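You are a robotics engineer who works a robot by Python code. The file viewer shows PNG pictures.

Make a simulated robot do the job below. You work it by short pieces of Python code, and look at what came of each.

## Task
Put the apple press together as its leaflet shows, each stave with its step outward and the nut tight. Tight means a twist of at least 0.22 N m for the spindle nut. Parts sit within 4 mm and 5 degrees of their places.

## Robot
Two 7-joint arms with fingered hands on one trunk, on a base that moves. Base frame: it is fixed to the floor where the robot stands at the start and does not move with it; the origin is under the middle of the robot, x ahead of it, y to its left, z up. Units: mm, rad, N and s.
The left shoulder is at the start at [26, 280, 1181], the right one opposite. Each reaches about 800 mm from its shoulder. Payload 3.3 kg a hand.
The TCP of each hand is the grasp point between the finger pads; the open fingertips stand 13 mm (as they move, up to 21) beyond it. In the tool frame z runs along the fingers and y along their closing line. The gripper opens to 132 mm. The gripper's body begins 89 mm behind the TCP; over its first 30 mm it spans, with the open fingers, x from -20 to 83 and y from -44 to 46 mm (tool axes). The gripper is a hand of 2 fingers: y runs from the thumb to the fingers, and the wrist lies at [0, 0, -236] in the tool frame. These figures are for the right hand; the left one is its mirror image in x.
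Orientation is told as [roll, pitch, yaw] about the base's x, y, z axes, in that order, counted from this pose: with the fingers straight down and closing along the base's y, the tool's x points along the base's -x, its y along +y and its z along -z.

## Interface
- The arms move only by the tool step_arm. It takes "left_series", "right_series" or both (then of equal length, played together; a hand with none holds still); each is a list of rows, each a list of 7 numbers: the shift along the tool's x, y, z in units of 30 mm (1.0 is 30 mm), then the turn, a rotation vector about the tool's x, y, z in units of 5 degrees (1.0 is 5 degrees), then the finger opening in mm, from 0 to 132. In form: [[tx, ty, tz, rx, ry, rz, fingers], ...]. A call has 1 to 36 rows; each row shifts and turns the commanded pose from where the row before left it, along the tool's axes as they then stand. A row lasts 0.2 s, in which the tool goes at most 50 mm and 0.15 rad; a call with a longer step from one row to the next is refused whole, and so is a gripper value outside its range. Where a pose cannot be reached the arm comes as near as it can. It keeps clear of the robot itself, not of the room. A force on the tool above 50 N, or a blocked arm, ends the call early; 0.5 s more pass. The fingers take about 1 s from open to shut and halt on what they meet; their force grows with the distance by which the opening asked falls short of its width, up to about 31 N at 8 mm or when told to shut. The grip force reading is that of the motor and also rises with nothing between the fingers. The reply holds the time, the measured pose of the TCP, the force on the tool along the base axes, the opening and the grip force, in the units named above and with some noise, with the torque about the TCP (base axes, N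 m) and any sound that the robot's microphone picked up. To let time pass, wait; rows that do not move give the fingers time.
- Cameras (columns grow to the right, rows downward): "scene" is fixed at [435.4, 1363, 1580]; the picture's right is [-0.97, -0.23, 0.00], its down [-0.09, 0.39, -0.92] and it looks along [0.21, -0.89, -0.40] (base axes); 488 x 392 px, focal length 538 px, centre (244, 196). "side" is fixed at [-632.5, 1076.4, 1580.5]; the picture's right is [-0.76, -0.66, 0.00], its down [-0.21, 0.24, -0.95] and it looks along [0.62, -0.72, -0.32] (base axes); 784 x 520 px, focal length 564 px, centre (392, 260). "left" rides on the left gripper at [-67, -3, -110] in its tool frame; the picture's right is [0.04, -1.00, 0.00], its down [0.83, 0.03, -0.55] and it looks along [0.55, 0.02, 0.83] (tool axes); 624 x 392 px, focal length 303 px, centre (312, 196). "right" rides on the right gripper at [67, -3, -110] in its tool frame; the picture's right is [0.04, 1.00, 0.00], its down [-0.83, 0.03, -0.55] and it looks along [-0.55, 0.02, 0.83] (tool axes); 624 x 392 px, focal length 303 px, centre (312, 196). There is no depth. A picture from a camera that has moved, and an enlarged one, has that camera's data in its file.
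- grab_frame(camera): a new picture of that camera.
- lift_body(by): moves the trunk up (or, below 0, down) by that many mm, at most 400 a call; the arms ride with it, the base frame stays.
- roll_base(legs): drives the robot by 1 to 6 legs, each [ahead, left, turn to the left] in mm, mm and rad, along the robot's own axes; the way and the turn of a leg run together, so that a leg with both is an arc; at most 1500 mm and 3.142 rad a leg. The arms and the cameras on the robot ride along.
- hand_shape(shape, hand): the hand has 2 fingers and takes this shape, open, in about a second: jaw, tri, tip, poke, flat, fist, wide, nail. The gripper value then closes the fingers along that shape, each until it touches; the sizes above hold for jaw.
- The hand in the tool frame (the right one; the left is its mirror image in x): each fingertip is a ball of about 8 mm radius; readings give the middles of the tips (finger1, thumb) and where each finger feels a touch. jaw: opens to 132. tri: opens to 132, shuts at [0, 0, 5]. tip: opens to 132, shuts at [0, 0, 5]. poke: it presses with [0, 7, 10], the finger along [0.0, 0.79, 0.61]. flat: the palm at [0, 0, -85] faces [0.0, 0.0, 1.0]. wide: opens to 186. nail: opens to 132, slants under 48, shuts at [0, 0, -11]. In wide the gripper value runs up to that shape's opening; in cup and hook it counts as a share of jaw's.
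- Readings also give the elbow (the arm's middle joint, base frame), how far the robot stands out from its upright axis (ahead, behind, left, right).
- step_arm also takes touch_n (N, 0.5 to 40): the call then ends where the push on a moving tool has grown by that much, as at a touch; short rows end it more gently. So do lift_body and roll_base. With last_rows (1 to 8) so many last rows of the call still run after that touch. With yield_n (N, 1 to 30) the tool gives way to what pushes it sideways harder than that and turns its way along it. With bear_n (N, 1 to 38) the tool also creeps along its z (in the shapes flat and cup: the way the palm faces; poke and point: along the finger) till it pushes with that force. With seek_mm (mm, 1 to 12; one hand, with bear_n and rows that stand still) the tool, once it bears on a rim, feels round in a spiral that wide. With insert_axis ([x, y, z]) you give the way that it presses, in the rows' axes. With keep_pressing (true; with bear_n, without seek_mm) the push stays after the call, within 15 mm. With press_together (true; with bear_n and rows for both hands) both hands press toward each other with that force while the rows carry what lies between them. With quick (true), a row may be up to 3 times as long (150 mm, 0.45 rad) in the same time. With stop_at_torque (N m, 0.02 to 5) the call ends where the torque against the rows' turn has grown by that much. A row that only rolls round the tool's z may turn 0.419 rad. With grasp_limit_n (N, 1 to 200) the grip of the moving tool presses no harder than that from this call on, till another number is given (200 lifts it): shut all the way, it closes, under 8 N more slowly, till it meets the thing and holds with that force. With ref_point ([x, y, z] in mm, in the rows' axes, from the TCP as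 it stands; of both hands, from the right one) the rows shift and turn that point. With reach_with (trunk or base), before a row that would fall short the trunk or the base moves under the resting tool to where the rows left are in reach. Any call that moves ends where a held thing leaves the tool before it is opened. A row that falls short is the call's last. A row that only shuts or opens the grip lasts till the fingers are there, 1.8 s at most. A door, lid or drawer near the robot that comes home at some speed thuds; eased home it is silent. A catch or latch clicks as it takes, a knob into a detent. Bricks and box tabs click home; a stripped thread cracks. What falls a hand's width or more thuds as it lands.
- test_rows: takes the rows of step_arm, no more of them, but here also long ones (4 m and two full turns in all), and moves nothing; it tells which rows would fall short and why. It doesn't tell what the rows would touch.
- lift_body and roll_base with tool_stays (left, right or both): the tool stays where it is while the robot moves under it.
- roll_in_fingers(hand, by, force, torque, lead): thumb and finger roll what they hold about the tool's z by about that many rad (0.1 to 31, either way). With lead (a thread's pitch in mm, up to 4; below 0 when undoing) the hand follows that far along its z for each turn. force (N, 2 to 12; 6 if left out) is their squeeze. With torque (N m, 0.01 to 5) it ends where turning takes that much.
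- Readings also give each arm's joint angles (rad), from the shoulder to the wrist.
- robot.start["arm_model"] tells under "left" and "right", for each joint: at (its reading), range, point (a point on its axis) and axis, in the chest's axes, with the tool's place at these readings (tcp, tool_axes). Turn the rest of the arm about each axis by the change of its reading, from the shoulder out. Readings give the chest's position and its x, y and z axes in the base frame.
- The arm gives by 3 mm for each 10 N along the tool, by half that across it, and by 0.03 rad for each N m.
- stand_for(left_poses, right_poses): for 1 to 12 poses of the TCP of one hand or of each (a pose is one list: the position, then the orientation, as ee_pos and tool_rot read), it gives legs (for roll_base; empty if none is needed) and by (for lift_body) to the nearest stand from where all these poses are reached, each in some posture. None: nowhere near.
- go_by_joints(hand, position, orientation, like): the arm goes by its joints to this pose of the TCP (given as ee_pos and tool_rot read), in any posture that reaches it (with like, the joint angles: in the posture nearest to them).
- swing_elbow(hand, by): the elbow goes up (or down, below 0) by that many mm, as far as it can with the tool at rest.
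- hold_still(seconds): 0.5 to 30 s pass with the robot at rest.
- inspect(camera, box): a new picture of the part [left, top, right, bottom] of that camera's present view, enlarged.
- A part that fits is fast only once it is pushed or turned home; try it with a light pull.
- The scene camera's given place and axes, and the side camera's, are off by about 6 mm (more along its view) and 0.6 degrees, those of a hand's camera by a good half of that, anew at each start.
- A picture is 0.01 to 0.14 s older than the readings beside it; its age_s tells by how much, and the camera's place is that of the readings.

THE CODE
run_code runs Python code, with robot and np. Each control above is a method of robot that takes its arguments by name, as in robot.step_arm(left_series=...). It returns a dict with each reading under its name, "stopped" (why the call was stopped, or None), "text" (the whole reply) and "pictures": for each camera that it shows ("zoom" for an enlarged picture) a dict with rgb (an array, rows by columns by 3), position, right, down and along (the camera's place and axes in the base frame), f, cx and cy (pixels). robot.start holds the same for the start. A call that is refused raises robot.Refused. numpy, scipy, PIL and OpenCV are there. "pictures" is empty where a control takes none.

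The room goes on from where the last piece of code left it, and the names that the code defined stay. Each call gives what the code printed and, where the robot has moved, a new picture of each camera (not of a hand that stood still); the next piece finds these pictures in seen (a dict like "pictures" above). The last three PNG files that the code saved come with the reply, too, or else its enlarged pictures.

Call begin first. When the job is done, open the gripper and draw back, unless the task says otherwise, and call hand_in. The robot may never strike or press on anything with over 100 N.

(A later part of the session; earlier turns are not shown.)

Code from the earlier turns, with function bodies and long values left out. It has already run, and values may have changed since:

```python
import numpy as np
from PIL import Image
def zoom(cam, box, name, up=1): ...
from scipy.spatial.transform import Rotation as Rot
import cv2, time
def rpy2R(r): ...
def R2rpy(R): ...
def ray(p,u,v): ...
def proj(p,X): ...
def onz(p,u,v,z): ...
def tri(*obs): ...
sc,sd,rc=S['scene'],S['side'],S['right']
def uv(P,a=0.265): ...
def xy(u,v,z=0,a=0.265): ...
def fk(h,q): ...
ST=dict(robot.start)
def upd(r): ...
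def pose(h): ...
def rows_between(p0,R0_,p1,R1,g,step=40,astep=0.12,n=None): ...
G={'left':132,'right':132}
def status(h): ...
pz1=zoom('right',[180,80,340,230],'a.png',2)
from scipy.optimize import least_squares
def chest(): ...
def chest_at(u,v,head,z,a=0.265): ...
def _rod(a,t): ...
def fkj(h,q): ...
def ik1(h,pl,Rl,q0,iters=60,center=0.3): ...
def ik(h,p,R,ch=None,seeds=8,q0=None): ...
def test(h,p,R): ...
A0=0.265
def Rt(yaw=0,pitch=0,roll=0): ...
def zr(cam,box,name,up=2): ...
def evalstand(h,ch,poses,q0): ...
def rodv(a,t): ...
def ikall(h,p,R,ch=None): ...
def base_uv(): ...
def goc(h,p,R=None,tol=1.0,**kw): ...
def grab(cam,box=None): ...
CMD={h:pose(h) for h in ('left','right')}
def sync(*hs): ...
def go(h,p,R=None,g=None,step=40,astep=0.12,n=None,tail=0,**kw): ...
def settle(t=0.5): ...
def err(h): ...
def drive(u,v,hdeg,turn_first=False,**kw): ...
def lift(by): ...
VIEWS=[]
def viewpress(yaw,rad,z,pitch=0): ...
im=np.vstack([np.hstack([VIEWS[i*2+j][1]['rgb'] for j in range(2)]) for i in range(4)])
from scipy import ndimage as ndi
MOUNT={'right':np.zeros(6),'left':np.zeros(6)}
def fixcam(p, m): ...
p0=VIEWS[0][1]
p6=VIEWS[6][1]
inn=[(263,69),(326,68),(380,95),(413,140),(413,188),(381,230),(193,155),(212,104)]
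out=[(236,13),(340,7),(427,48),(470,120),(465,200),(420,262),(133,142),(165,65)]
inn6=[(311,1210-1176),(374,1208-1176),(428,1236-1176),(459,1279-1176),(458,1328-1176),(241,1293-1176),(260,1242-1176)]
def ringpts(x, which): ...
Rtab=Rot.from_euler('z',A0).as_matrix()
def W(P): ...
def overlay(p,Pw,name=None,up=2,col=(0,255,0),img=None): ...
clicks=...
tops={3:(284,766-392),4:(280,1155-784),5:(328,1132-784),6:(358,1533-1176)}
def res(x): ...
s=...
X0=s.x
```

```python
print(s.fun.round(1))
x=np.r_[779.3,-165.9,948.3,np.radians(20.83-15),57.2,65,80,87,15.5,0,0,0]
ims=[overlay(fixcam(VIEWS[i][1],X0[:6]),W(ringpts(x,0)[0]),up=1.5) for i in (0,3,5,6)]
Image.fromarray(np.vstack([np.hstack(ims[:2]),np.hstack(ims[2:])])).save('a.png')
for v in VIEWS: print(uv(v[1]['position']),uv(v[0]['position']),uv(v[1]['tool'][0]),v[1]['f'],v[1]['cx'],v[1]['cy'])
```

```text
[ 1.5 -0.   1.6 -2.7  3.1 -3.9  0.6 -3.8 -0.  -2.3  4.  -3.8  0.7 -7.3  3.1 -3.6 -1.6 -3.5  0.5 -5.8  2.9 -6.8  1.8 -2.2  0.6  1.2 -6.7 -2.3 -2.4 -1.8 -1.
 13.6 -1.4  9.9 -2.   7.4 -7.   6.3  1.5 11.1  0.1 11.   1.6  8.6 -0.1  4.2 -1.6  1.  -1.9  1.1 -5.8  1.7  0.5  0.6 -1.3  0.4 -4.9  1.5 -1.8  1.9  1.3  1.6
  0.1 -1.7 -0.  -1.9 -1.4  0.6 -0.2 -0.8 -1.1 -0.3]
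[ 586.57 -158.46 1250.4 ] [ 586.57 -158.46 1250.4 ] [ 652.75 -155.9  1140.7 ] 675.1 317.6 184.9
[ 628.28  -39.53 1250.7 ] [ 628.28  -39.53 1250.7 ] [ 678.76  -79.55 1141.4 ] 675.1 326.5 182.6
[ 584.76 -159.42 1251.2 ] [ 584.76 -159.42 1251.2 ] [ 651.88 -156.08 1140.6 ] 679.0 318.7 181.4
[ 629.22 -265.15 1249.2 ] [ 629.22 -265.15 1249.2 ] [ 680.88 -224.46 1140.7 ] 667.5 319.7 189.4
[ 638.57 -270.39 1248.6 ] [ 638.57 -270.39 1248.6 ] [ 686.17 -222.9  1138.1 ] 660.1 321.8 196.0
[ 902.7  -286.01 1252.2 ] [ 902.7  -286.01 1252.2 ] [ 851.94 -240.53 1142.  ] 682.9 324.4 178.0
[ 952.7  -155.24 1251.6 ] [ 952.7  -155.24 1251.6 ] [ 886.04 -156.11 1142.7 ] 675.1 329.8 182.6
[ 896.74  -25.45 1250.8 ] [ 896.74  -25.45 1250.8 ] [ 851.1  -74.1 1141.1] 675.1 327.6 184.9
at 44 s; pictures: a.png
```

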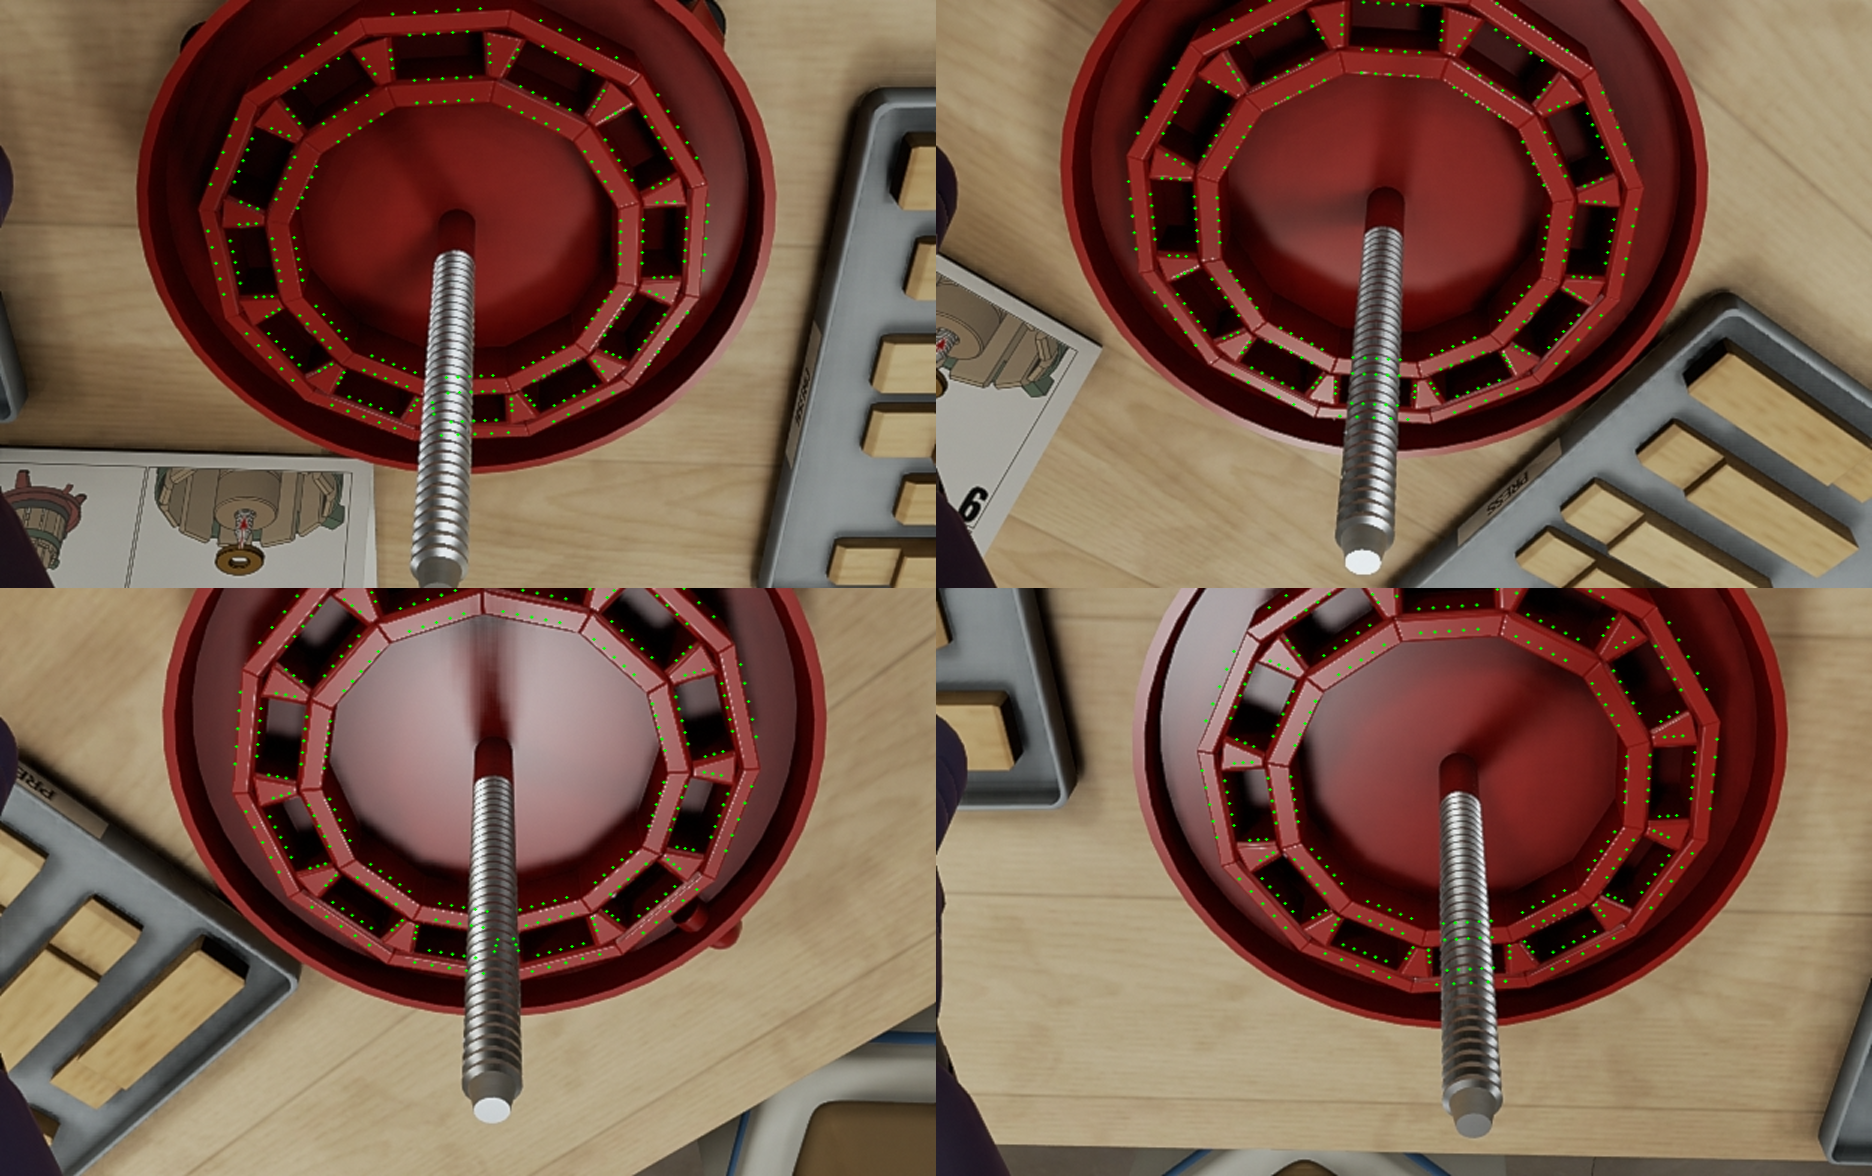

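```python
def edge_search(p,Pw,Nw,rng=6,chan=None,sigma=1.0,polarity=1,img=None,minmag=3):
    # find strongest bright->dark step along projected normal
    I=img if img is not None else ndi.gaussian_filter(p['rgb'][...,0].astype(float),sigma)
    q=proj(p,Pw); Tw=Nw[1]; t=proj(p,Pw+Tw*0.5)-q; t/=np.linalg.norm(t,axis=1)[:,None]
    n=np.c_[-t[:,1],t[:,0]]; sg=np.sign(np.einsum('ij,ij->i',n,proj(p,Pw+Nw[0]*0.5)-q)); n*=sg[:,None]
    ss=np.arange(-rng,rng+.01,0.25); pts=q[:,None,:]+n[:,None,:]*ss[None,:,None]
    acc=0
    for o in (-1.5,0,1.5):
        pp=pts+t[:,None,:]*o
        acc=acc+ndi.map_coordinates(I,[pp[...,1]-0.5,pp[...,0]-0.5],order=1,cval=np.nan)/3
    g=-np.gradient(acc,0.25,axis=1); g=np.abs(g) if polarity==0 else g*polarity
    g=np.nan_to_num(g,nan=-1e3); j=g.argmax(1); mag=g[np.arange(len(j)),j]
    ok=(mag>minmag)&(j>0)&(j<len(ss)-1)&np.isfinite(acc).all(1)
    return q+n*ss[j][:,None],n,ok,mag
def ringW(x):
    P,N=ringpts(x,0); return W(P),(W(N),W(np.cross(N,[0,0,1.])))
def spindle_mask(p,Pw,c):
    a=proj(p,W([c[0],c[1],925]));b=proj(p,W([c[0],c[1],1100]));q=proj(p,Pw);d=(b-a)/np.linalg.norm(b-a)
    return ~((np.abs((q-a)@np.array([-d[1],d[0]]))<26*p['f']/675)&((q-a)@d>0))
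xs=[]
for i,(pp,p) in enumerate(VIEWS):
    pf=fixcam(p,X0[:6]); xi=x.copy()
    for rng in (9,6,4,3,3):
        Pw,Nw=ringW(xi); tq,n,ok,mag=edge_search(pf,Pw,Nw,rng); ok&=spindle_mask(pf,Pw,xi)
        free=[0,1,2,3] if rng>3 else [0,1,2,3,4,5,7,8]
        def f(y):
            z=xi.copy();z[free]=y
            return np.einsum('ij,ij->i',proj(pf,W(ringpts(z,0)[0]))-tq,n)[ok]
        s2=least_squares(f,xi[free],loss='cauchy',f_scale=0.7); xi[free]=s2.x
    print(i,xi[:9],np.degrees(xi[3]).round(2),ok.sum(),np.median(np.abs(s2.fun)).round(2)); xs.append(xi)
ims=[overlay(fixcam(VIEWS[i][1],X0[:6]),W(ringpts(xs[i],0)[0]),up=1.5) for i in (0,3,5,6)]
Image.fromarray(np.vstack([np.hstack(ims[:2]),np.hstack(ims[2:])])).save('a.png')
```

```text
0 [ 778.92 -166.56  950.4     0.1    56.88   65.38   80.     86.57   14.33] 5.53 291 0.34
1 [ 778.83 -165.64  950.32    0.1    56.67   65.3    80.     86.57   14.34] 5.56 292 0.37
2 [ 778.17 -167.33  950.35    0.1    56.87   65.37   80.     86.58   14.34] 5.44 291 0.36
3 [ 778.28 -165.66  950.02    0.1    56.86   65.24   80.     86.79   14.35] 5.52 275 0.39
4 [ 779.05 -166.6   950.19    0.1    56.86   65.22   80.     86.77   14.35] 5.54 275 0.35
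5 [ 778.59 -165.02  949.85    0.1    57.37   65.35   80.     86.6    14.36] 5.61 230 0.28
6 [ 777.83 -166.07  950.13    0.1    57.18   65.38   80.     86.87   14.37] 5.45 242 0.28
7 [ 778.48 -166.83  949.67    0.1    56.72   65.24   80.     86.74   14.33] 5.46 282 0.3
at 44 s; pictures: a.png
```

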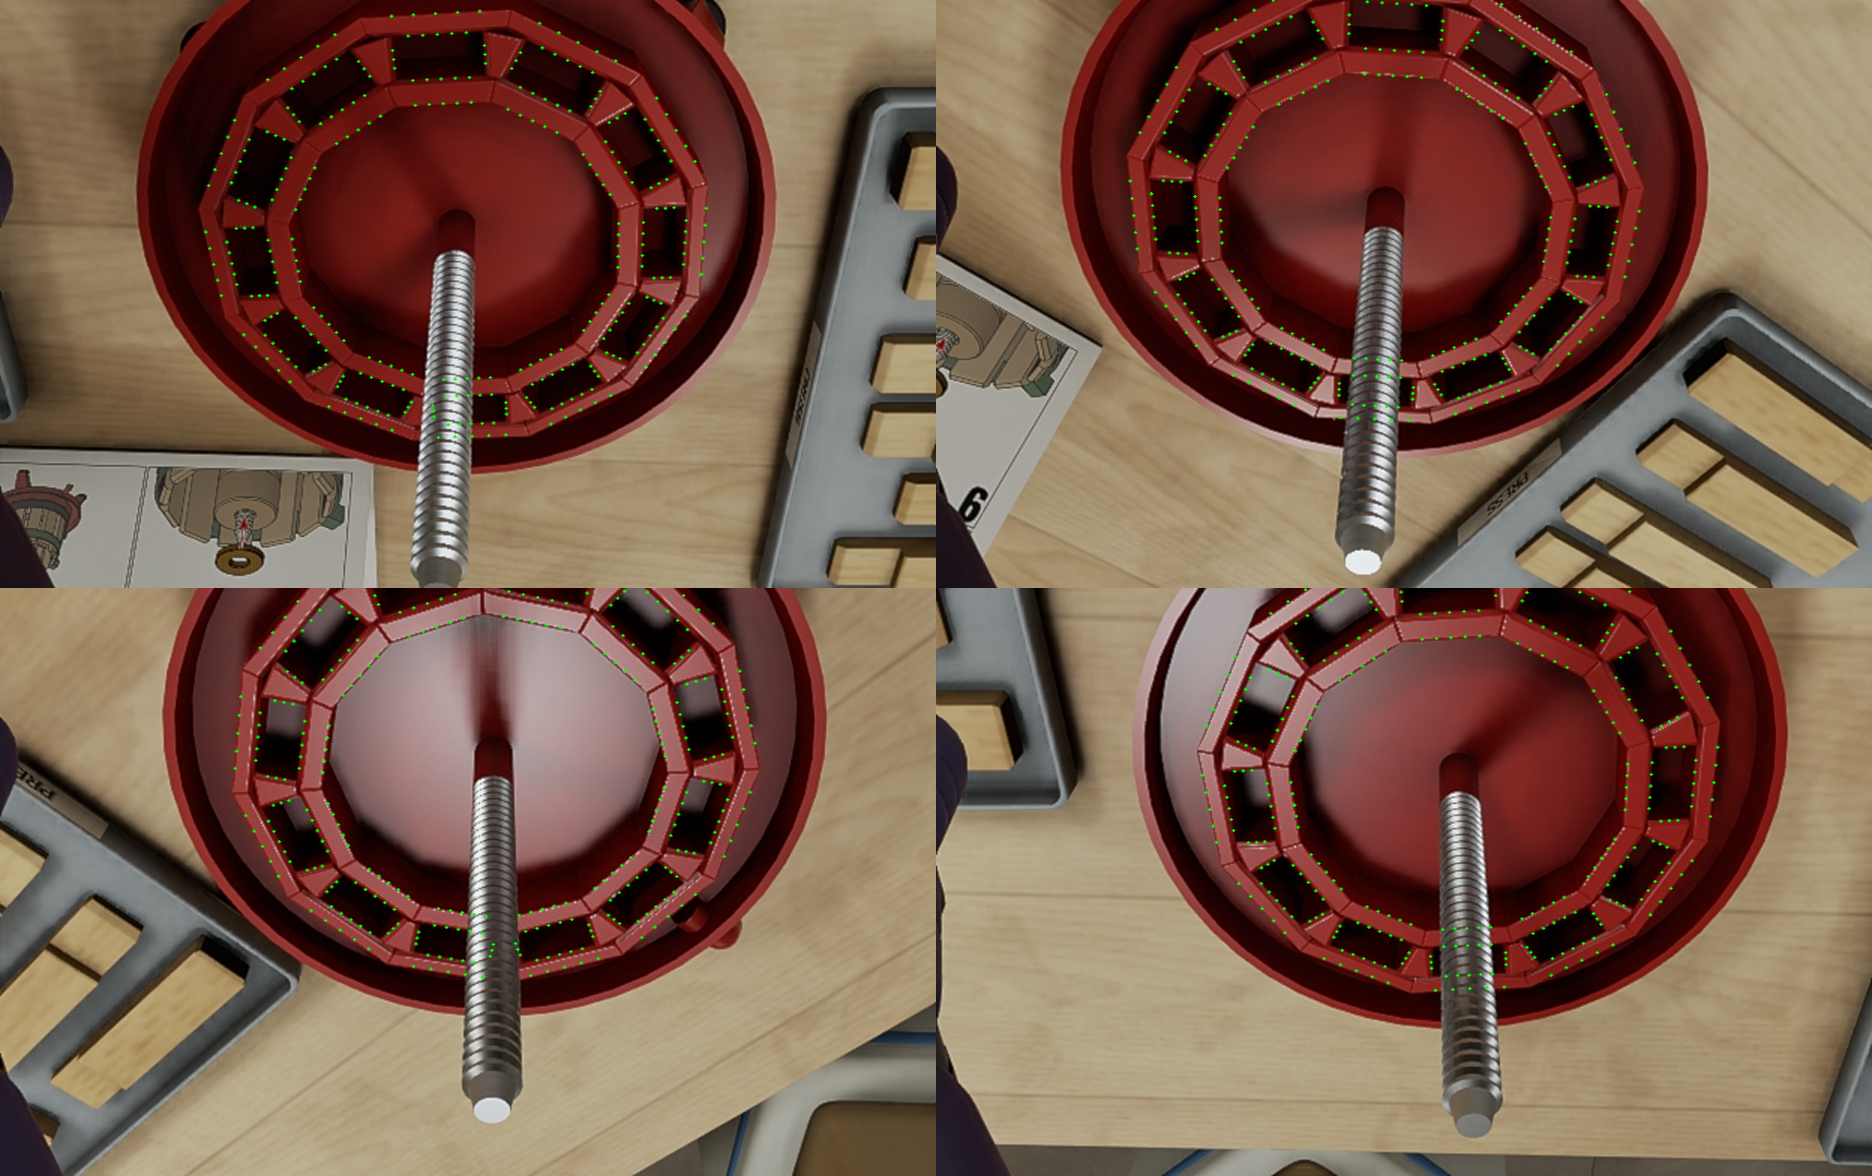

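```python
class Abort(Exception): pass
def go(h,p,R=None,g=None,step=40,astep=0.12,n=None,tail=0,check=True,okstop=False,**kw):
    p0,Ra=CMD[h]
    if R is None: R=Ra
    if g is not None: G[h]=g
    p=np.array(p,float)
    rows=rows_between(p0,Ra,p,R,G[h],step,astep,n)+[[0,0,0,0,0,0,float(G[h])]]*tail
    r=None
    if check and (np.linalg.norm(p-p0)>25 or np.abs(R-Ra).max()>0.1):
        tr=rows if len(rows)<=36 else rows_between(p0,Ra,p,R,G[h],n=36)
        t=robot.test_rows(**{h+'_series':tr})['text']
        if 'every row is in reach' not in t: raise Abort(t)
    for i in range(0,len(rows),36):
        r=upd(robot.step_arm(**{h+'_series':rows[i:i+36]},**kw))
        if r['stopped'] or 'out of reach' in r['text']: break
    CMD[h]=(p,R)
    e=np.linalg.norm(pose(h)[0]-p)
    if r['stopped'] or 'bear_n' in kw or 'yield_n' in kw or e>10 or 'out of reach' in r['text']:
        sync(h)
        if 'out of reach' in r['text'] or (not okstop and 'bear_n' not in kw and 'yield_n' not in kw and 'touch_n' not in kw): raise Abort('stop/short: %s off %.1f'%(r['stopped'],e))
    return r
PC=np.array([778.5,-166.2])
def lookat(h,target,dist,yaw,pitch=0,roll=0,px=(312,170)):
    # tool pose so that the camera sees target at pixel px from dist
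    R=Rt(np.radians(yaw),0,0)@Rot.from_euler('yx',[pitch,roll],degrees=True).as_matrix()
    s=1 if h=='right' else -1
    cp=np.array([67*s,-3,-110.]); al=np.array([-0.55*s,0.02,0.83]);dn=np.array([-0.83*s,0.03,-0.55]);rt=np.array([0.04,s,0])
    d=al+rt*(px[0]-312)/303+dn*(px[1]-196)/303; d/=np.linalg.norm(d)
    return np.array(target)-R@(cp+d*dist),R
def ringview():
    settle(1.0); p=grab('right'); q=proj(fixcam(p,X0[:6]),W(ringpts(xs[0],0)[0]))
    lo=np.maximum(q.min(0)-8,0);hi=np.minimum(q.max(0)+8,[624,392])
    pz=grab('right',[lo[0],lo[1],hi[0],hi[1]]); VIEWS.append((p,pz))
T=xy(*PC,950)
for (dist,yaw,pitch) in ((480,200,0),(480,140,-10),(300,170,0),(380,170,-25),(480,90,-15),(480,0,-15),(260,0,0),(330,-20,15)):
    p,R=lookat('right',T,dist,yaw,pitch); print(uv(p),np.degrees(R[:,2]), len(ikall('right',p,R)[0]) and ikall('right',p,R)[1][0])
```

```text
[ 929.77 -105.43 1261.26] [  0.    0.  -57.3] 0.07584734929302805
[ 946.27 -299.97 1228.24] [ -9.03   4.18 -56.43] 0
[ 854.43 -177.32 1103.29] [  0.    0.  -57.3] 0.4330207941526498
[ 974.82 -197.13 1103.95] [-24.12  -2.19 -51.93] 0
[ 783.87 -404.14 1208.49] [ -3.88  14.31 -55.34] 0.44893438644845096
[ 540.56 -171.57 1208.49] [ 14.31   3.88 -55.34] 0
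[ 720.96 -167.73 1068.18] [  0.    0.  -57.3] 0.3135754705781984
[ 738.58 -154.6  1147.07] [-14.78   1.25 -55.34] 0.38287879742495257
at 44 s; pictures: none, as the robot has not moved
```

```python
def path_rows(h,p0,Ra,p,R,g,step=40,astep=0.12,n=None,twist=None,qnow=None):
    D=Ra.T@R; zz=D[:,2]; ax=np.cross([0,0,1.],zz); s=np.linalg.norm(ax); ang=np.arctan2(s,zz[2])
    sw=ax/s*ang if s>1e-9 else np.zeros(3)
    tw=Rot.from_matrix(Rot.from_rotvec(sw).as_matrix().T@D).as_rotvec()[2]
    if twist is not None: tw+=2*np.pi*round((twist-tw)/(2*np.pi))
    elif abs(tw)>0.6:
        qn=np.array(ST[h+'_joint angles']) if qnow is None else qnow; q,m,el=ikall(h,p,R)
        if len(q):
            i=np.argmin(np.linalg.norm((q-qn)[:,:6],axis=1)-2*np.minimum(m,0.3)); want=(q[i,6]-qn[6])*(1 if h=='right' else -1)
            tw+=2*np.pi*round((want-tw)/(2*np.pi))
    if n is None: n=max(1,int(np.ceil(max(np.linalg.norm(p-p0)/step,np.hypot(ang,tw)/astep if ang>0.05 else max(ang/astep,abs(tw)/astep)))))
    rows=[];Rp=Ra
    for i in range(1,n+1):
        Rn=Ra@Rot.from_rotvec(sw*i/n).as_matrix()@Rot.from_rotvec([0,0,tw*i/n]).as_matrix()
        rows.append([float(v) for v in np.r_[Rp.T@(p-p0)/n/30,np.degrees(Rot.from_matrix(Rp.T@Rn).as_rotvec())/5,g]]);Rp=Rn
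    return rows
def go(h,p,R=None,g=None,step=40,astep=0.12,n=None,tail=0,check=True,okstop=False,twist=None,**kw):
    p0,Ra=CMD[h]
    if R is None: R=Ra
    if g is not None: G[h]=g
    p=np.array(p,float)
    rows=path_rows(h,p0,Ra,p,R,G[h],step,astep,n,twist)+[[0,0,0,0,0,0,float(G[h])]]*tail
    r=None
    if check and (np.linalg.norm(p-p0)>25 or np.abs(R-Ra).max()>0.1):
        tr=rows if len(rows)<=36 else path_rows(h,p0,Ra,p,R,G[h],n=36,twist=twist)
        t=robot.test_rows(**{h+'_series':tr})['text']
        if 'every row is in reach' not in t: raise Abort(t)
    for i in range(0,len(rows),36):
        r=upd(robot.step_arm(**{h+'_series':rows[i:i+36]},**kw))
        if r['stopped'] or 'out of reach' in r['text']: break
    CMD[h]=(p,R)
    e=np.linalg.norm(pose(h)[0]-p)
    if r['stopped'] or 'bear_n' in kw or 'yield_n' in kw or e>10 or 'out of reach' in r['text']:
        sync(h)
        if 'out of reach' in r['text'] or (not okstop and 'bear_n' not in kw and 'yield_n' not in kw and 'touch_n' not in kw): raise Abort('stop/short: %s off %.1f'%(r['stopped'],e))
    return r
def rel(h,d,**kw): return go(h,CMD[h][0]+W(d),**kw)
for (dist,yaw,pitch) in ((420,200,5),(400,170,25),(470,100,5),(400,-20,20)):
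    p,R=lookat('right',T,dist,yaw,pitch); print(uv(p))
    assert p[2]>1190
    try:
        go('right',p,R); ringview()
    except Abort as e: print(e)
status('right')
```

```text
[ 881.46 -124.13 1219.32]
[ 790.08 -164.21 1221.13]
[ 806.39 -294.48 1265.12]
right hand would fall short: row 3, 4, 5, 6, 7, 8, 9, 10, 11 (row 3: joint 3, 5 at its end (1 is at the shoulder); short by 3.0 mm and 0.017 rad; another posture of the arm reaches the last pose; with reach_with the robot looks for a place from which the rows are in reach)
right fingertips at the last pose, as now bent (base frame): [[788.0, -107.0, 1262.0], [922.0, -44.0, 1262.0]]
[ 744.58 -158.08 1219.13]
right pos [ 758.1   39.4 1221.3] rot [-0.001, 0.345, -0.087] F [-0.3, 0.0, 0.6] M [-0.01, 0.05, 0.0] w 132.1 gf 0.1 q [ 2.33  1.04 -2.42  1.5  -1.48  0.71  1.44]
at 56 s; pictures: scene, right, side, 078_zoom.png, 083_zoom.png, 089_zoom.png
```

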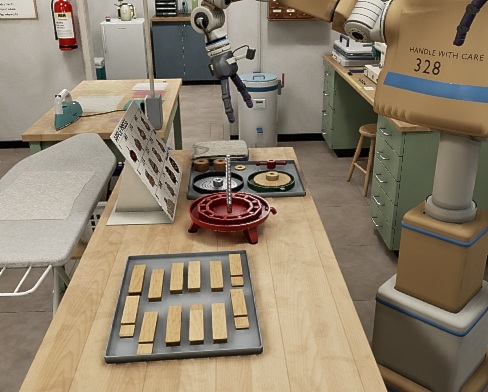

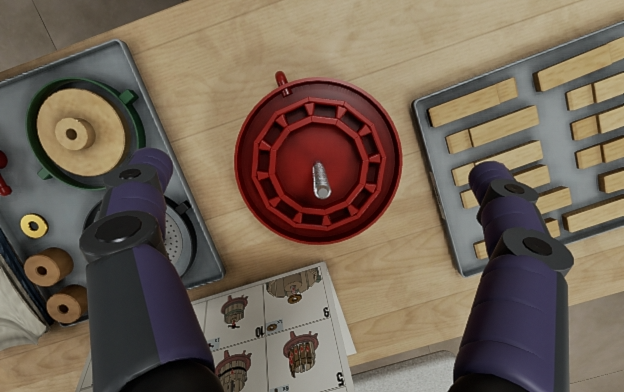

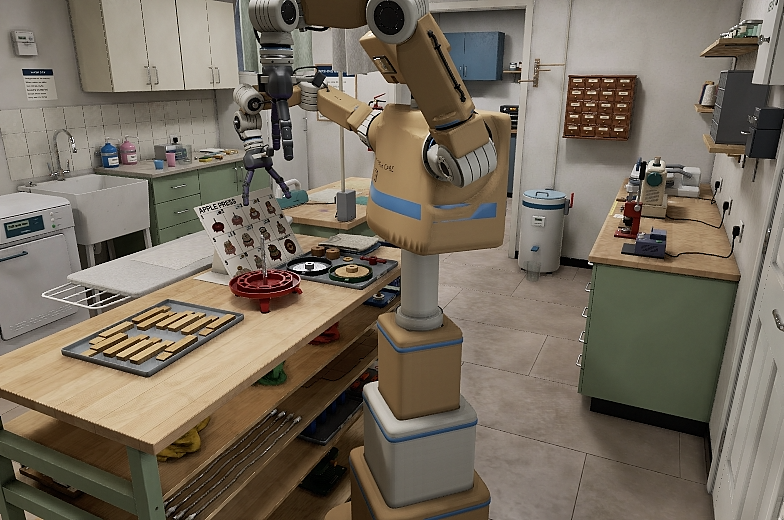

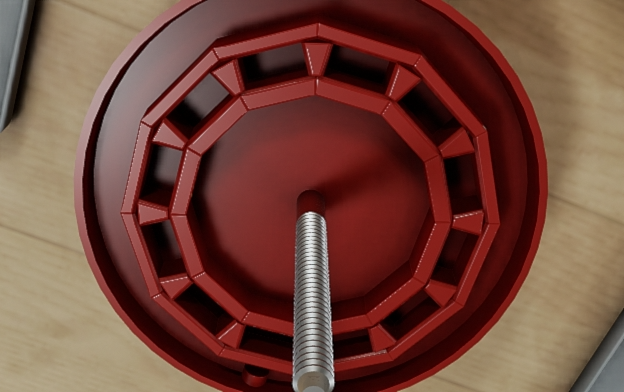

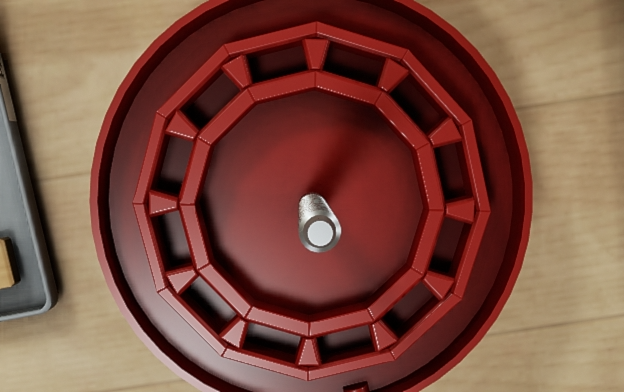

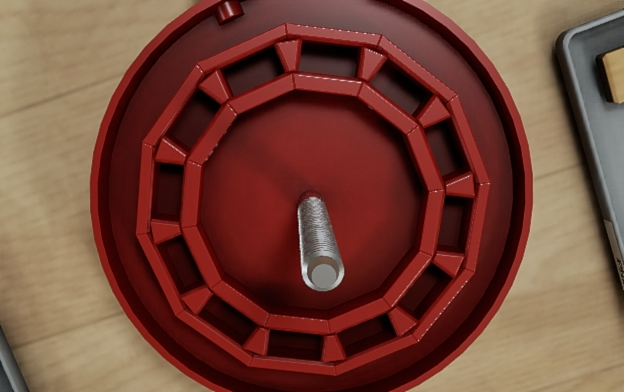

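```python
ALLV=[v[1] for v in VIEWS]+[pz1]
m=X0[:6].copy(); xr=np.mean(xs,0)
free=[0,1,2,3,4,5,6,7,8]
for rng in (6,4,3,3):
    obs=[]
    for p in ALLV:
        pf=fixcam(p,m);Pw,Nw=ringW(xr);tq,n,ok,mag=edge_search(pf,Pw,Nw,rng);ok&=spindle_mask(pf,Pw,xr);obs.append((p,tq,n,ok))
    def f(y):
        z=xr.copy();z[free]=y[6:];Pw=W(ringpts(z,0)[0])
        o=[np.einsum('ij,ij->i',proj(fixcam(p,y[:6]),Pw)-tq,n)[ok] for p,tq,n,ok in obs]
        for i,t in tops.items(): pass
        return np.r_[np.concatenate(o),y[:3]/1.0,y[3:6]/0.002]
    s=least_squares(f,np.r_[m,xr[free]],loss='soft_l1',f_scale=1.0,x_scale=np.r_[1,1,1,.003,.003,.003,1,1,1,.01,1,1,1,1,1]); m=s.x[:6];xr[free]=s.x[6:]
    print(m[:3],np.degrees(m[3:]),xr[:9],np.degrees(xr[3]).round(2),np.median(np.abs(s.fun)))
MOUNT['right']=m.copy()
for p,tq,n,ok in obs:
    pf=fixcam(p,m)
    def g(y):
        z=xr.copy();z[:4]=y
        return np.einsum('ij,ij->i',proj(pf,W(ringpts(z,0)[0]))-tq,n)[ok]
    print((least_squares(g,xr[:4],loss='cauchy',f_scale=.7).x-xr[:4])*[1,1,1,57.3])
F=lambda p,h='right':fixcam(p,MOUNT[h])
X,e=tri((F(VIEWS[3][1]),284,766-392),(F(VIEWS[4][1]),280,1155-784),(F(VIEWS[5][1]),328,1132-784),(F(VIEWS[6][1]),358,1533-1176),(F(VIEWS[9][1]),321,232.5),(F(VIEWS[10][1]),323,275));print(uv(X),e)
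# fingertips
def ball_overlay(p,h,tips,img=None,up=2,col=(0,255,0)):
    pf=fixcam(p,MOUNT[h]);tp,tR=p['tool']
    for t in tips:
        c=tp+tR@np.array(t); d=c-pf['position'];d/=np.linalg.norm(d);e1=np.cross(d,[0.3,0.2,1]);e1/=np.linalg.norm(e1);e2=np.cross(d,e1)
        a=np.linspace(0,2*np.pi,24)[:,None]; img=overlay(pf,c+8*(np.cos(a)*e1+np.sin(a)*e2),up=up,img=img,col=col)
    return img
p=grab('right');Image.fromarray(ball_overlay(p,'right',ST['right_fingertips'])).save('a.png')
```

```text
[-6.65  3.71 -4.56] [ 0.1   0.1  -0.85] [ 778.75 -166.32  949.52    0.11   57.56   65.85   80.97   87.68   14.61] 6.36 0.7003245526463018
[-6.76  3.85 -4.82] [ 0.11  0.12 -0.89] [ 778.77 -166.33  949.54    0.11   57.59   65.89   81.01   87.73   14.62] 6.39 0.7345209507262114
[-6.71  3.77 -4.6 ] [ 0.11  0.11 -0.88] [ 778.76 -166.32  949.48    0.11   57.57   65.89   80.96   87.69   14.59] 6.38 0.7154890268713511
[-6.72  3.81 -4.68] [ 0.11  0.11 -0.88] [ 778.76 -166.32  949.52    0.11   57.58   65.9    80.96   87.7    14.59] 6.39 0.7422568274027919
[ 0.05 -0.    0.41  0.08]
[0.26 1.09 0.2  0.09]
[-0.69 -0.74  0.36 -0.01]
[-0.68  0.47  0.18  0.02]
[ 0.14 -0.53  0.38  0.11]
[0.49 0.55 0.45 0.1 ]
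[ 0.03  0.08  0.69 -0.02]
[ 0.43 -0.37 -0.31 -0.  ]
[-0.46 -0.1  -0.47  0.01]
[-0.07  0.03  0.3  -0.03]
[-0.07 -0.2  -1.3  -0.04]
[ 0.05  0.03 -0.66  0.15]
[ 778.48 -166.24 1099.43] [0.5, 0.7, 0.7, 0.1, 0.8, 1.4]
at 56 s; pictures: a.png
```

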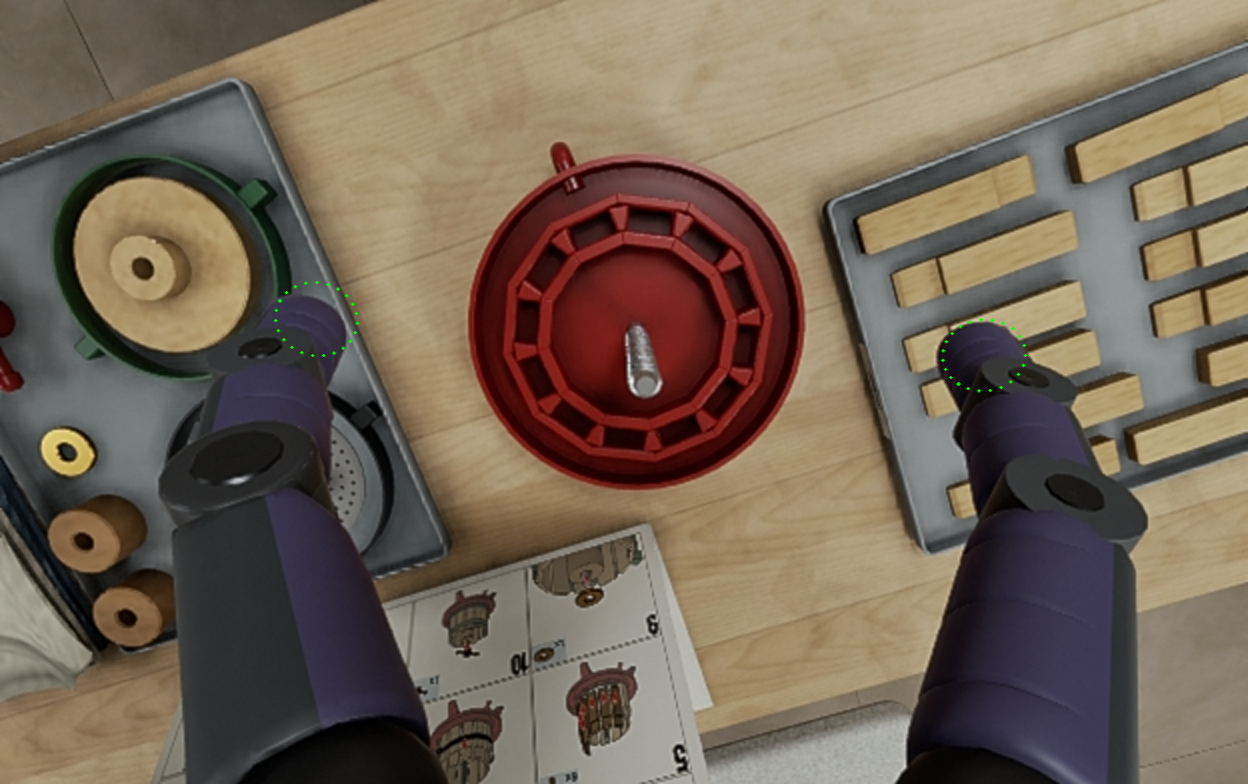

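```python
p,R=lookat('right',xy(600,-60,895),450,0,0); print(uv(p))
go('right',xy(680,-120,1200),Rt(0,0.75)); settle()
TIPV={'right':[],'left':[]}
def setg(h,g,n=2,**kw):
    G[h]=g; return upd(robot.step_arm(**{h+'_series':[[0,0,0,0,0,0,float(g)]]*n},**kw))
ims=[]
for g in (132,80,40,12):
    setg('right',g,4); settle(); p=grab('right'); p['tips']=ST['right_fingertips']; print(p['tips'],ST['right_width'])
    q=proj(F(p),p['tool'][0]+np.array(p['tips'])@p['tool'][1].T)
    for k in range(2):
        z=grab('right',[q[k,0]-48,q[k,1]-30,q[k,0]+48,q[k,1]+30]); z['tip']=p['tips'][k]; TIPV['right'].append(z)
        ims.append(ball_overlay(z,'right',[z['tip']],up=1))
Image.fromarray(np.vstack([np.hstack(ims[2*i:2*i+2][::-1]) for i in range(4)])).save('a.png')
```

```text
[ 451.44  -64.85 1179.93]
Traceback (most recent call last):
  File "code23", line 3, in <module>
    go('right',xy(680,-120,1200),Rt(0,0.75)); settle()
    ~~^^^^^^^^^^^^^^^^^^^^^^^^^^^^^^^^^^^^^^
  File "code21", line 28, in go
    if 'every row is in reach' not in t: raise Abort(t)
                                         ^^^^^^^^^^^^^^
Abort: right hand would fall short: row 5 (row 5: joint 3, 5 at its end (1 is at the shoulder); short by 14.0 mm and 0.105 rad; another posture of the arm reaches the last pose; with reach_with the robot looks for a place from which the rows are in reach)
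right fingertips at the last pose, as now bent (base frame): [[665.0, 131.0, 1197.0], [703.0, -12.0, 1197.0]]
at 56 s; pictures: scene, side
```

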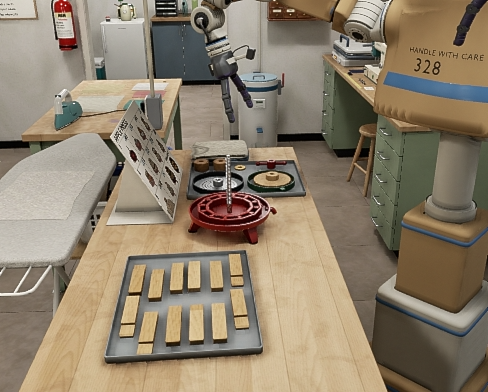

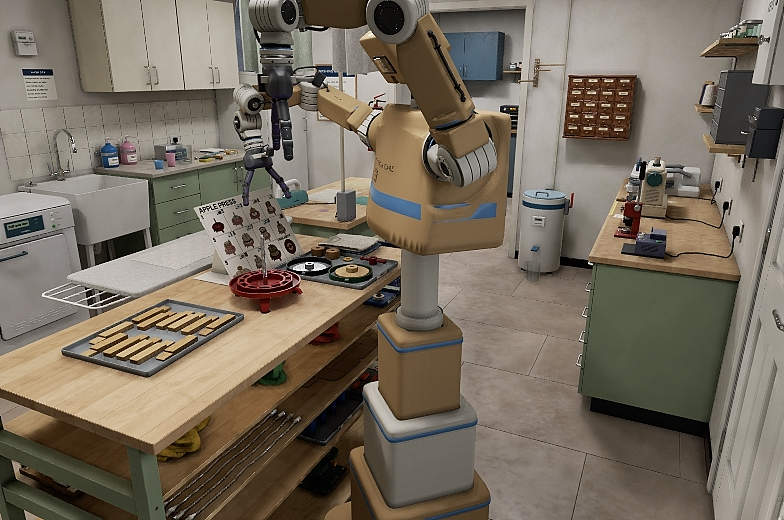

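```python
go('right',xy(700,-100,1150),Rt(0,0.55)); settle()
TIPV={'right':[],'left':[]}
def setg(h,g,n=2,**kw):
    G[h]=g; return upd(robot.step_arm(**{h+'_series':[[0,0,0,0,0,0,float(g)]]*n},**kw))
def tipviews(h):
    ims=[]
    for g in (132,80,40,12):
        setg(h,g,4); settle(); p=grab(h); p['tips']=ST[h+'_fingertips']; print(p['tips'],ST[h+'_width'])
        q=proj(F(p,h),p['tool'][0]+np.array(p['tips'])@p['tool'][1].T)
        for k in range(2):
            z=grab(h,[q[k,0]-48,q[k,1]-30,q[k,0]+48,q[k,1]+30]); z['tip']=p['tips'][k]; TIPV[h].append(z)
            ims.append(ball_overlay(z,h,[z['tip']],up=1))
    Image.fromarray(np.vstack([np.hstack(ims[2*i:2*i+2][::-1]) for i in range(4)])).save('a.png')
tipviews('right')
```

```text
[[0.1, 74.1, 4.4], [0.3, -74.0, 4.9]] 132.1
[[-0.1, 48.1, 5.4], [-0.6, -49.7, 5.6]] 79.8
[[0.1, 27.8, 5.2], [-0.5, -27.1, 5.0]] 39.5
[[1.2, 13.4, 5.8], [0.3, -14.0, 5.5]] 11.4
at 68 s; pictures: scene, right, side, a.png
```

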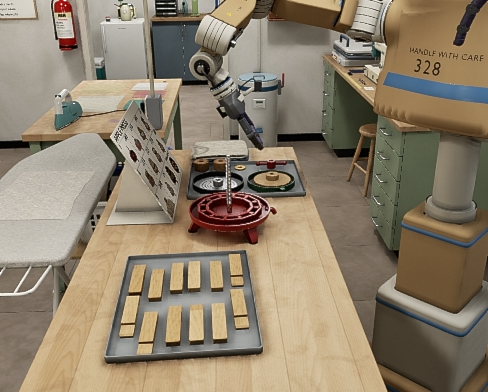

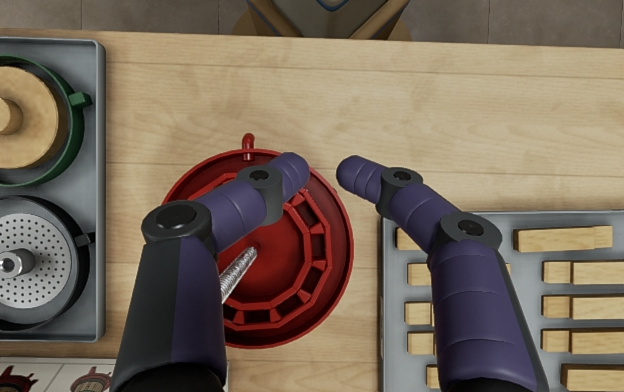

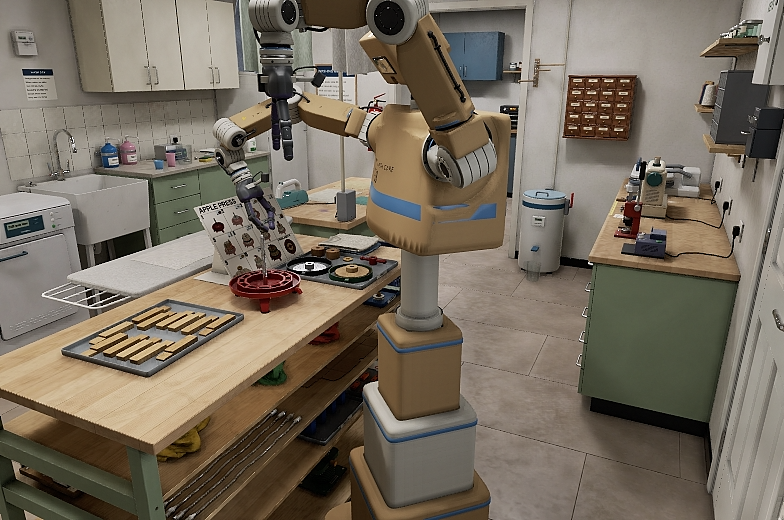

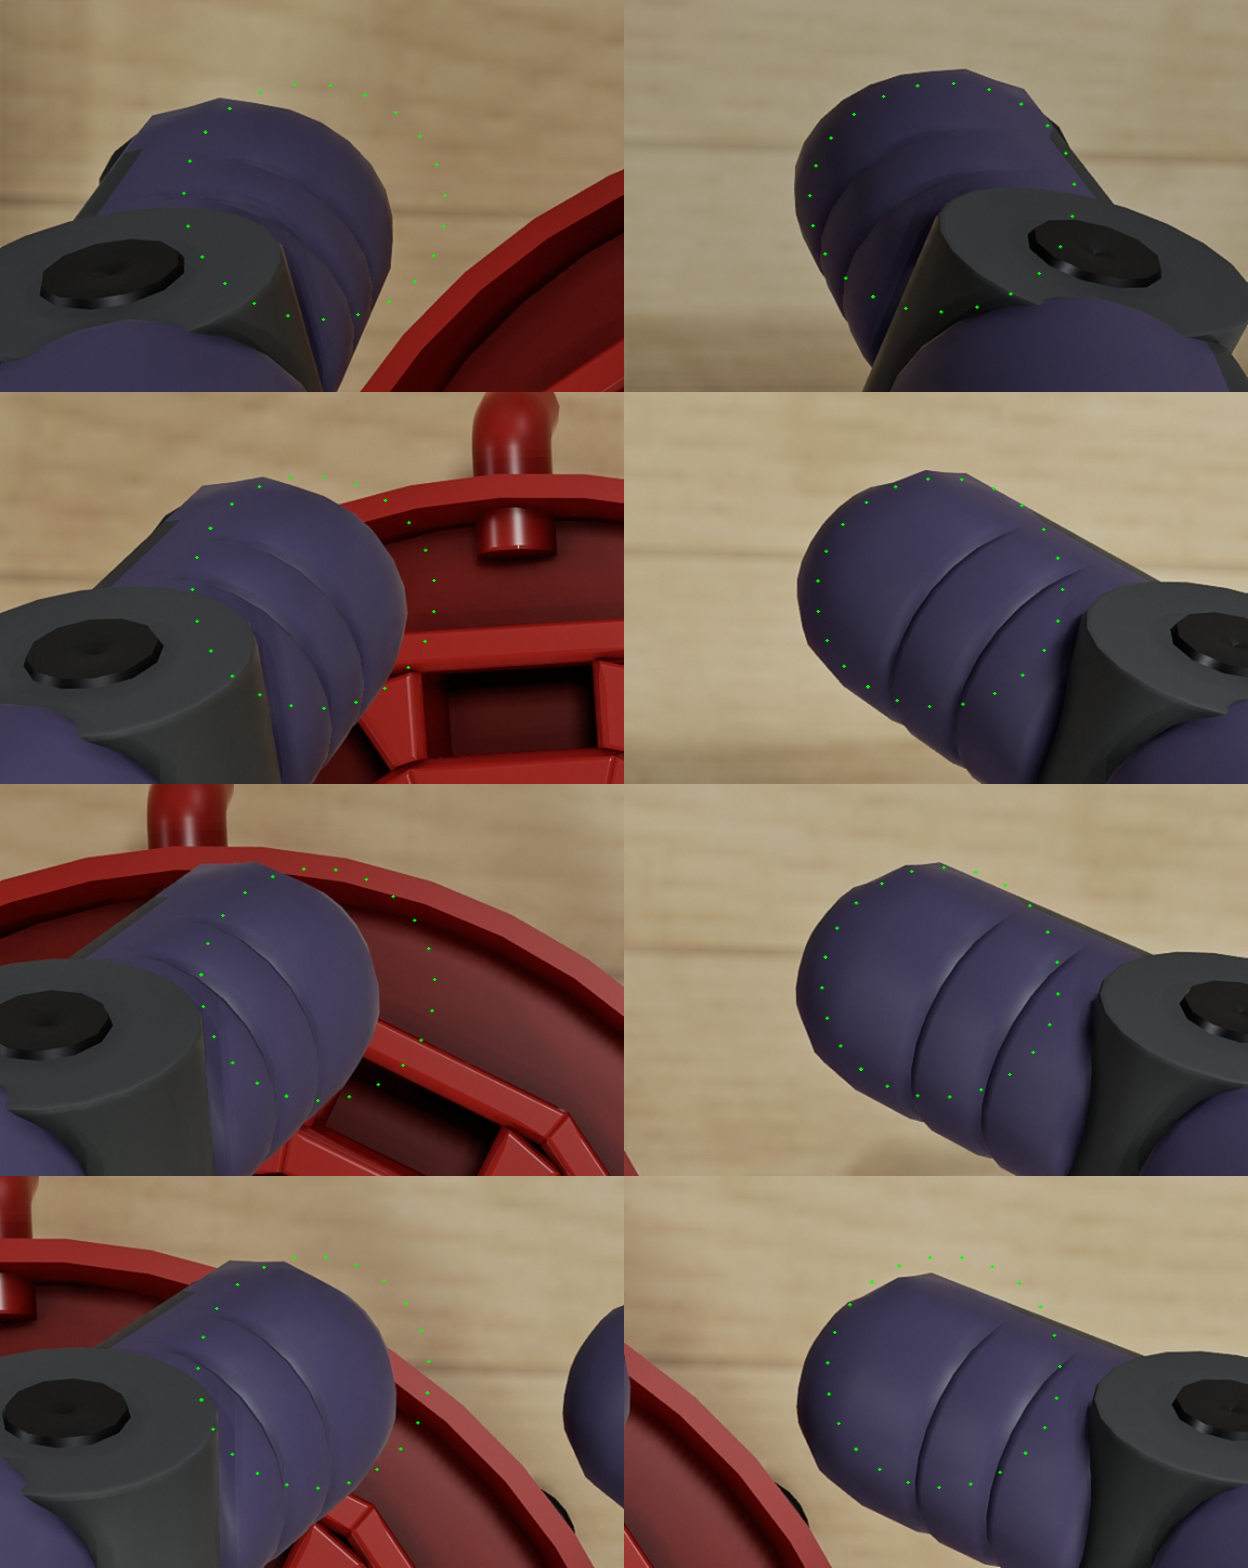

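```python
def tip_obs(z,h):
    im=cv2.GaussianBlur(z['rgb'].astype(np.float32),(0,0),1.5); msk=(im[...,2]>im[...,0]*1.0)&(im.sum(2)<400)
    lab,n=ndi.label(ndi.binary_opening(msk,iterations=2)); 
    pf=F(z,h); tp,tR=z['tool']; c=proj(pf,tp+tR@np.array(z['tip'])); L=lab[int(c[1]),int(c[0])]
    if L==0: L=np.bincount(lab[lab>0]).argmax()
    msk=ndi.binary_fill_holes(lab==L)
    side=1 if (z['tip'][1]<0)==(h=='right') else -1
    pts=[]
    for a in np.radians(np.arange(-10,91,10)):
        d=np.array([side*np.cos(a),-np.sin(a)]); s=np.arange(20,185,0.5); q=c+s[:,None]*d
        v=ndi.map_coordinates(msk.astype(float),[q[:,1]-.5,q[:,0]-.5],order=1); j=np.argmax(v<0.5)
        if j>0: pts.append(q[j])
    return np.array(pts)
def tip_res(h,m,r,dz=0):
    o=[]
    for i,z in enumerate(TIPV[h]):
        pf=fixcam(z,m); pair=TIPV[h][i^1]['tip']
        C=np.c_[z['right'],z['down'],z['along']]
        s=1 if h=='right' else -1
        tp,tR=z['tool']
        t=np.array([0,(z['tip'][1]-pair[1])/2,5+dz]); c=tp+tR@t
        for a,b in z['pts']:
            oo,d=ray(pf,a,b); o.append(np.linalg.norm(np.cross(c-oo,d))-r)
    return np.array(o)
for z in TIPV['right']: z['pts']=tip_obs(z,'right')
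for rng in (4,3,3):
    obs=[]
    for p in ALLV:
        pf=fixcam(p,m);Pw,Nw=ringW(xr);tq,n,ok,mag=edge_search(pf,Pw,Nw,rng);ok&=spindle_mask(pf,Pw,xr);obs.append((p,tq,n,ok))
    nv=len(obs)
    def f(y):
        z=xr.copy();z[free]=y[6:15];Pw=W(ringpts(z,0)[0]);d=y[16:].reshape(nv,6)
        o=[np.einsum('ij,ij->i',proj(fixcam(p,y[:6]+d[i]*[1,1,1,.001,.001,.001]),Pw)-tq,n)[ok]/2 for i,(p,tq,n,ok) in enumerate(obs)]
        return np.r_[np.concatenate(o),y[:3]/4,y[3:6]/0.007,(d/[.4,.4,.4,1,1,1]).ravel(),tip_res('right',y[:6],y[15])/1.0]
    s=least_squares(f,np.r_[m,xr[free],7.5,np.zeros(nv*6)],loss='soft_l1',f_scale=1.0,x_scale=np.r_[1,1,1,.003,.003,.003,1,1,1,.01,1,1,1,1,1,1,np.ones(nv*6)],max_nfev=12); m=s.x[:6];xr[free]=s.x[6:15]
    print(m[:3],np.degrees(m[3:]),xr[:9],np.degrees(xr[3]).round(2),s.x[15],np.median(np.abs(s.fun)), tip_res('right',m,s.x[15]).std())
print(s.x[16:].reshape(nv,6))
MOUNT['right']=m.copy()
X,e=tri((F(VIEWS[3][1]),284,766-392),(F(VIEWS[4][1]),280,1155-784),(F(VIEWS[5][1]),328,1132-784),(F(VIEWS[6][1]),358,1533-1176),(F(VIEWS[9][1]),321,232.5),(F(VIEWS[10][1]),323,275));print(uv(X),e)
```

```text
[-3.06  3.5  -1.73] [ 0.17 -0.48  0.02] [ 778.56 -166.44  948.22    0.09   57.32   65.57   80.62   87.32   14.55] 5.34 7.476725388210071 0.2108348592725188 0.38020068486647896
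[-3.07  3.41 -1.65] [ 0.16 -0.48  0.03] [ 778.52 -166.44  948.29    0.09   57.31   65.57   80.55   87.29   14.51] 5.33 7.511687099211381 0.1947760486855989 0.3808697033908446
[-3.07  3.4  -1.64] [ 0.16 -0.48  0.03] [ 778.52 -166.44  948.29    0.09   57.31   65.57   80.54   87.29   14.5 ] 5.33 7.516323660139233 0.19320368807152458 0.3812789308467422
[[-0.14 -0.23  0.03  0.49 -0.18  0.34]
 [-0.73  0.09  0.02 -0.15 -1.23  0.14]
 [ 0.24  0.2   0.24 -0.26  0.76  0.04]
 [-0.64 -0.06  0.    0.15 -1.12 -0.25]
 [ 0.08 -0.07  0.12  0.13  0.1  -0.02]
 [ 0.24 -0.12  0.15  0.57  0.55  0.15]
 [-0.11 -0.16  0.16  0.65 -0.24 -0.5 ]
 [-0.52  0.   -0.31 -0.09 -0.78 -0.23]
 [-0.01  0.04 -0.29  0.23  0.18 -0.26]
 [ 0.04  0.21  0.1  -0.63  0.03  0.34]
 [ 0.04  0.04 -1.06 -0.17  0.04  0.12]
 [ 0.15  0.34  0.19 -1.99  0.67  0.15]]
[ 778.3  -166.32 1097.64] [0.8, 0.3, 0.5, 0.2, 0.4, 0.3]
at 68 s; pictures: none, as the robot has not moved
```

```python
PC=np.array([778.5,-166.4]);ZR=948.3;PHI=np.radians(5.33)
go('right',xy(740,-20,1150),Rt(np.radians(90))); settle()
ims=[]
def handpic(h):
    tp,tR=pose(h); c=proj(sc,tp+tR@[0,0,-50]); z=grab('scene',[c[0]-45,c[1]-36,c[0]+45,c[1]+36])
    im=z['rgb'].copy()
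    tips=np.array(ST[h+'_fingertips'])
    for y in range(-80,81,20):
        a=proj(z,tp+np.array([[0,y,20],[0,y,-120]])@tR.T).astype(int);cv2.line(im,tuple(map(int,a[0])),tuple(map(int,a[1])),(0,255,0),1)
    for zz in range(-120,21,20):
        a=proj(z,tp+np.array([[0,-80,zz],[0,80,zz]])@tR.T).astype(int);cv2.line(im,tuple(map(int,a[0])),tuple(map(int,a[1])),(0,255,0),1)
    im=(im*0.3+z['rgb']*0.7).astype(np.uint8)
    return overlay(z,tp+tips@tR.T,img=im,up=1,col=(255,0,0))
for shape in ('jaw','tip','nail'):
    upd(robot.hand_shape(shape=shape,hand='right'))
    for g in (45,28,9):
        setg('right',g,3); settle(); ims.append(handpic('right')); print(shape,g,ST['right_fingertips'],ST['right_width'])
Image.fromarray(np.vstack([np.hstack(ims[3*i:3*i+3]) for i in range(3)])).save('a.png')
upd(robot.hand_shape(shape='jaw',hand='right')); G['right']=132
```

```text
jaw 45 [[-0.3, 30.2, 4.5], [-0.1, -31.0, 5.4]] 43.6
jaw 28 [[0.4, 22.0, 5.0], [0.1, -22.8, 5.5]] 28.1
jaw 9 [[0.3, 12.2, 4.6], [-0.1, -13.2, 4.5]] 9.2
tip 45 [[0.1, 29.9, 5.2], [-0.4, -31.3, 4.7]] 44.6
tip 28 [[0.4, 21.9, 5.0], [-0.8, -22.2, 4.1]] 28.4
tip 9 [[-0.6, 12.1, 4.9], [0.1, -13.4, 5.3]] 9.0
nail 45 [[-0.5, 31.3, -11.0], [-0.1, -30.6, -11.3]] 43.4
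nail 28 [[-1.0, 21.9, -11.0], [0.9, -22.0, -10.7]] 27.5
nail 9 [[0.4, 12.8, -11.1], [0.4, -12.4, -11.1]] 9.9
at 95 s; pictures: scene, right, side, a.png
```

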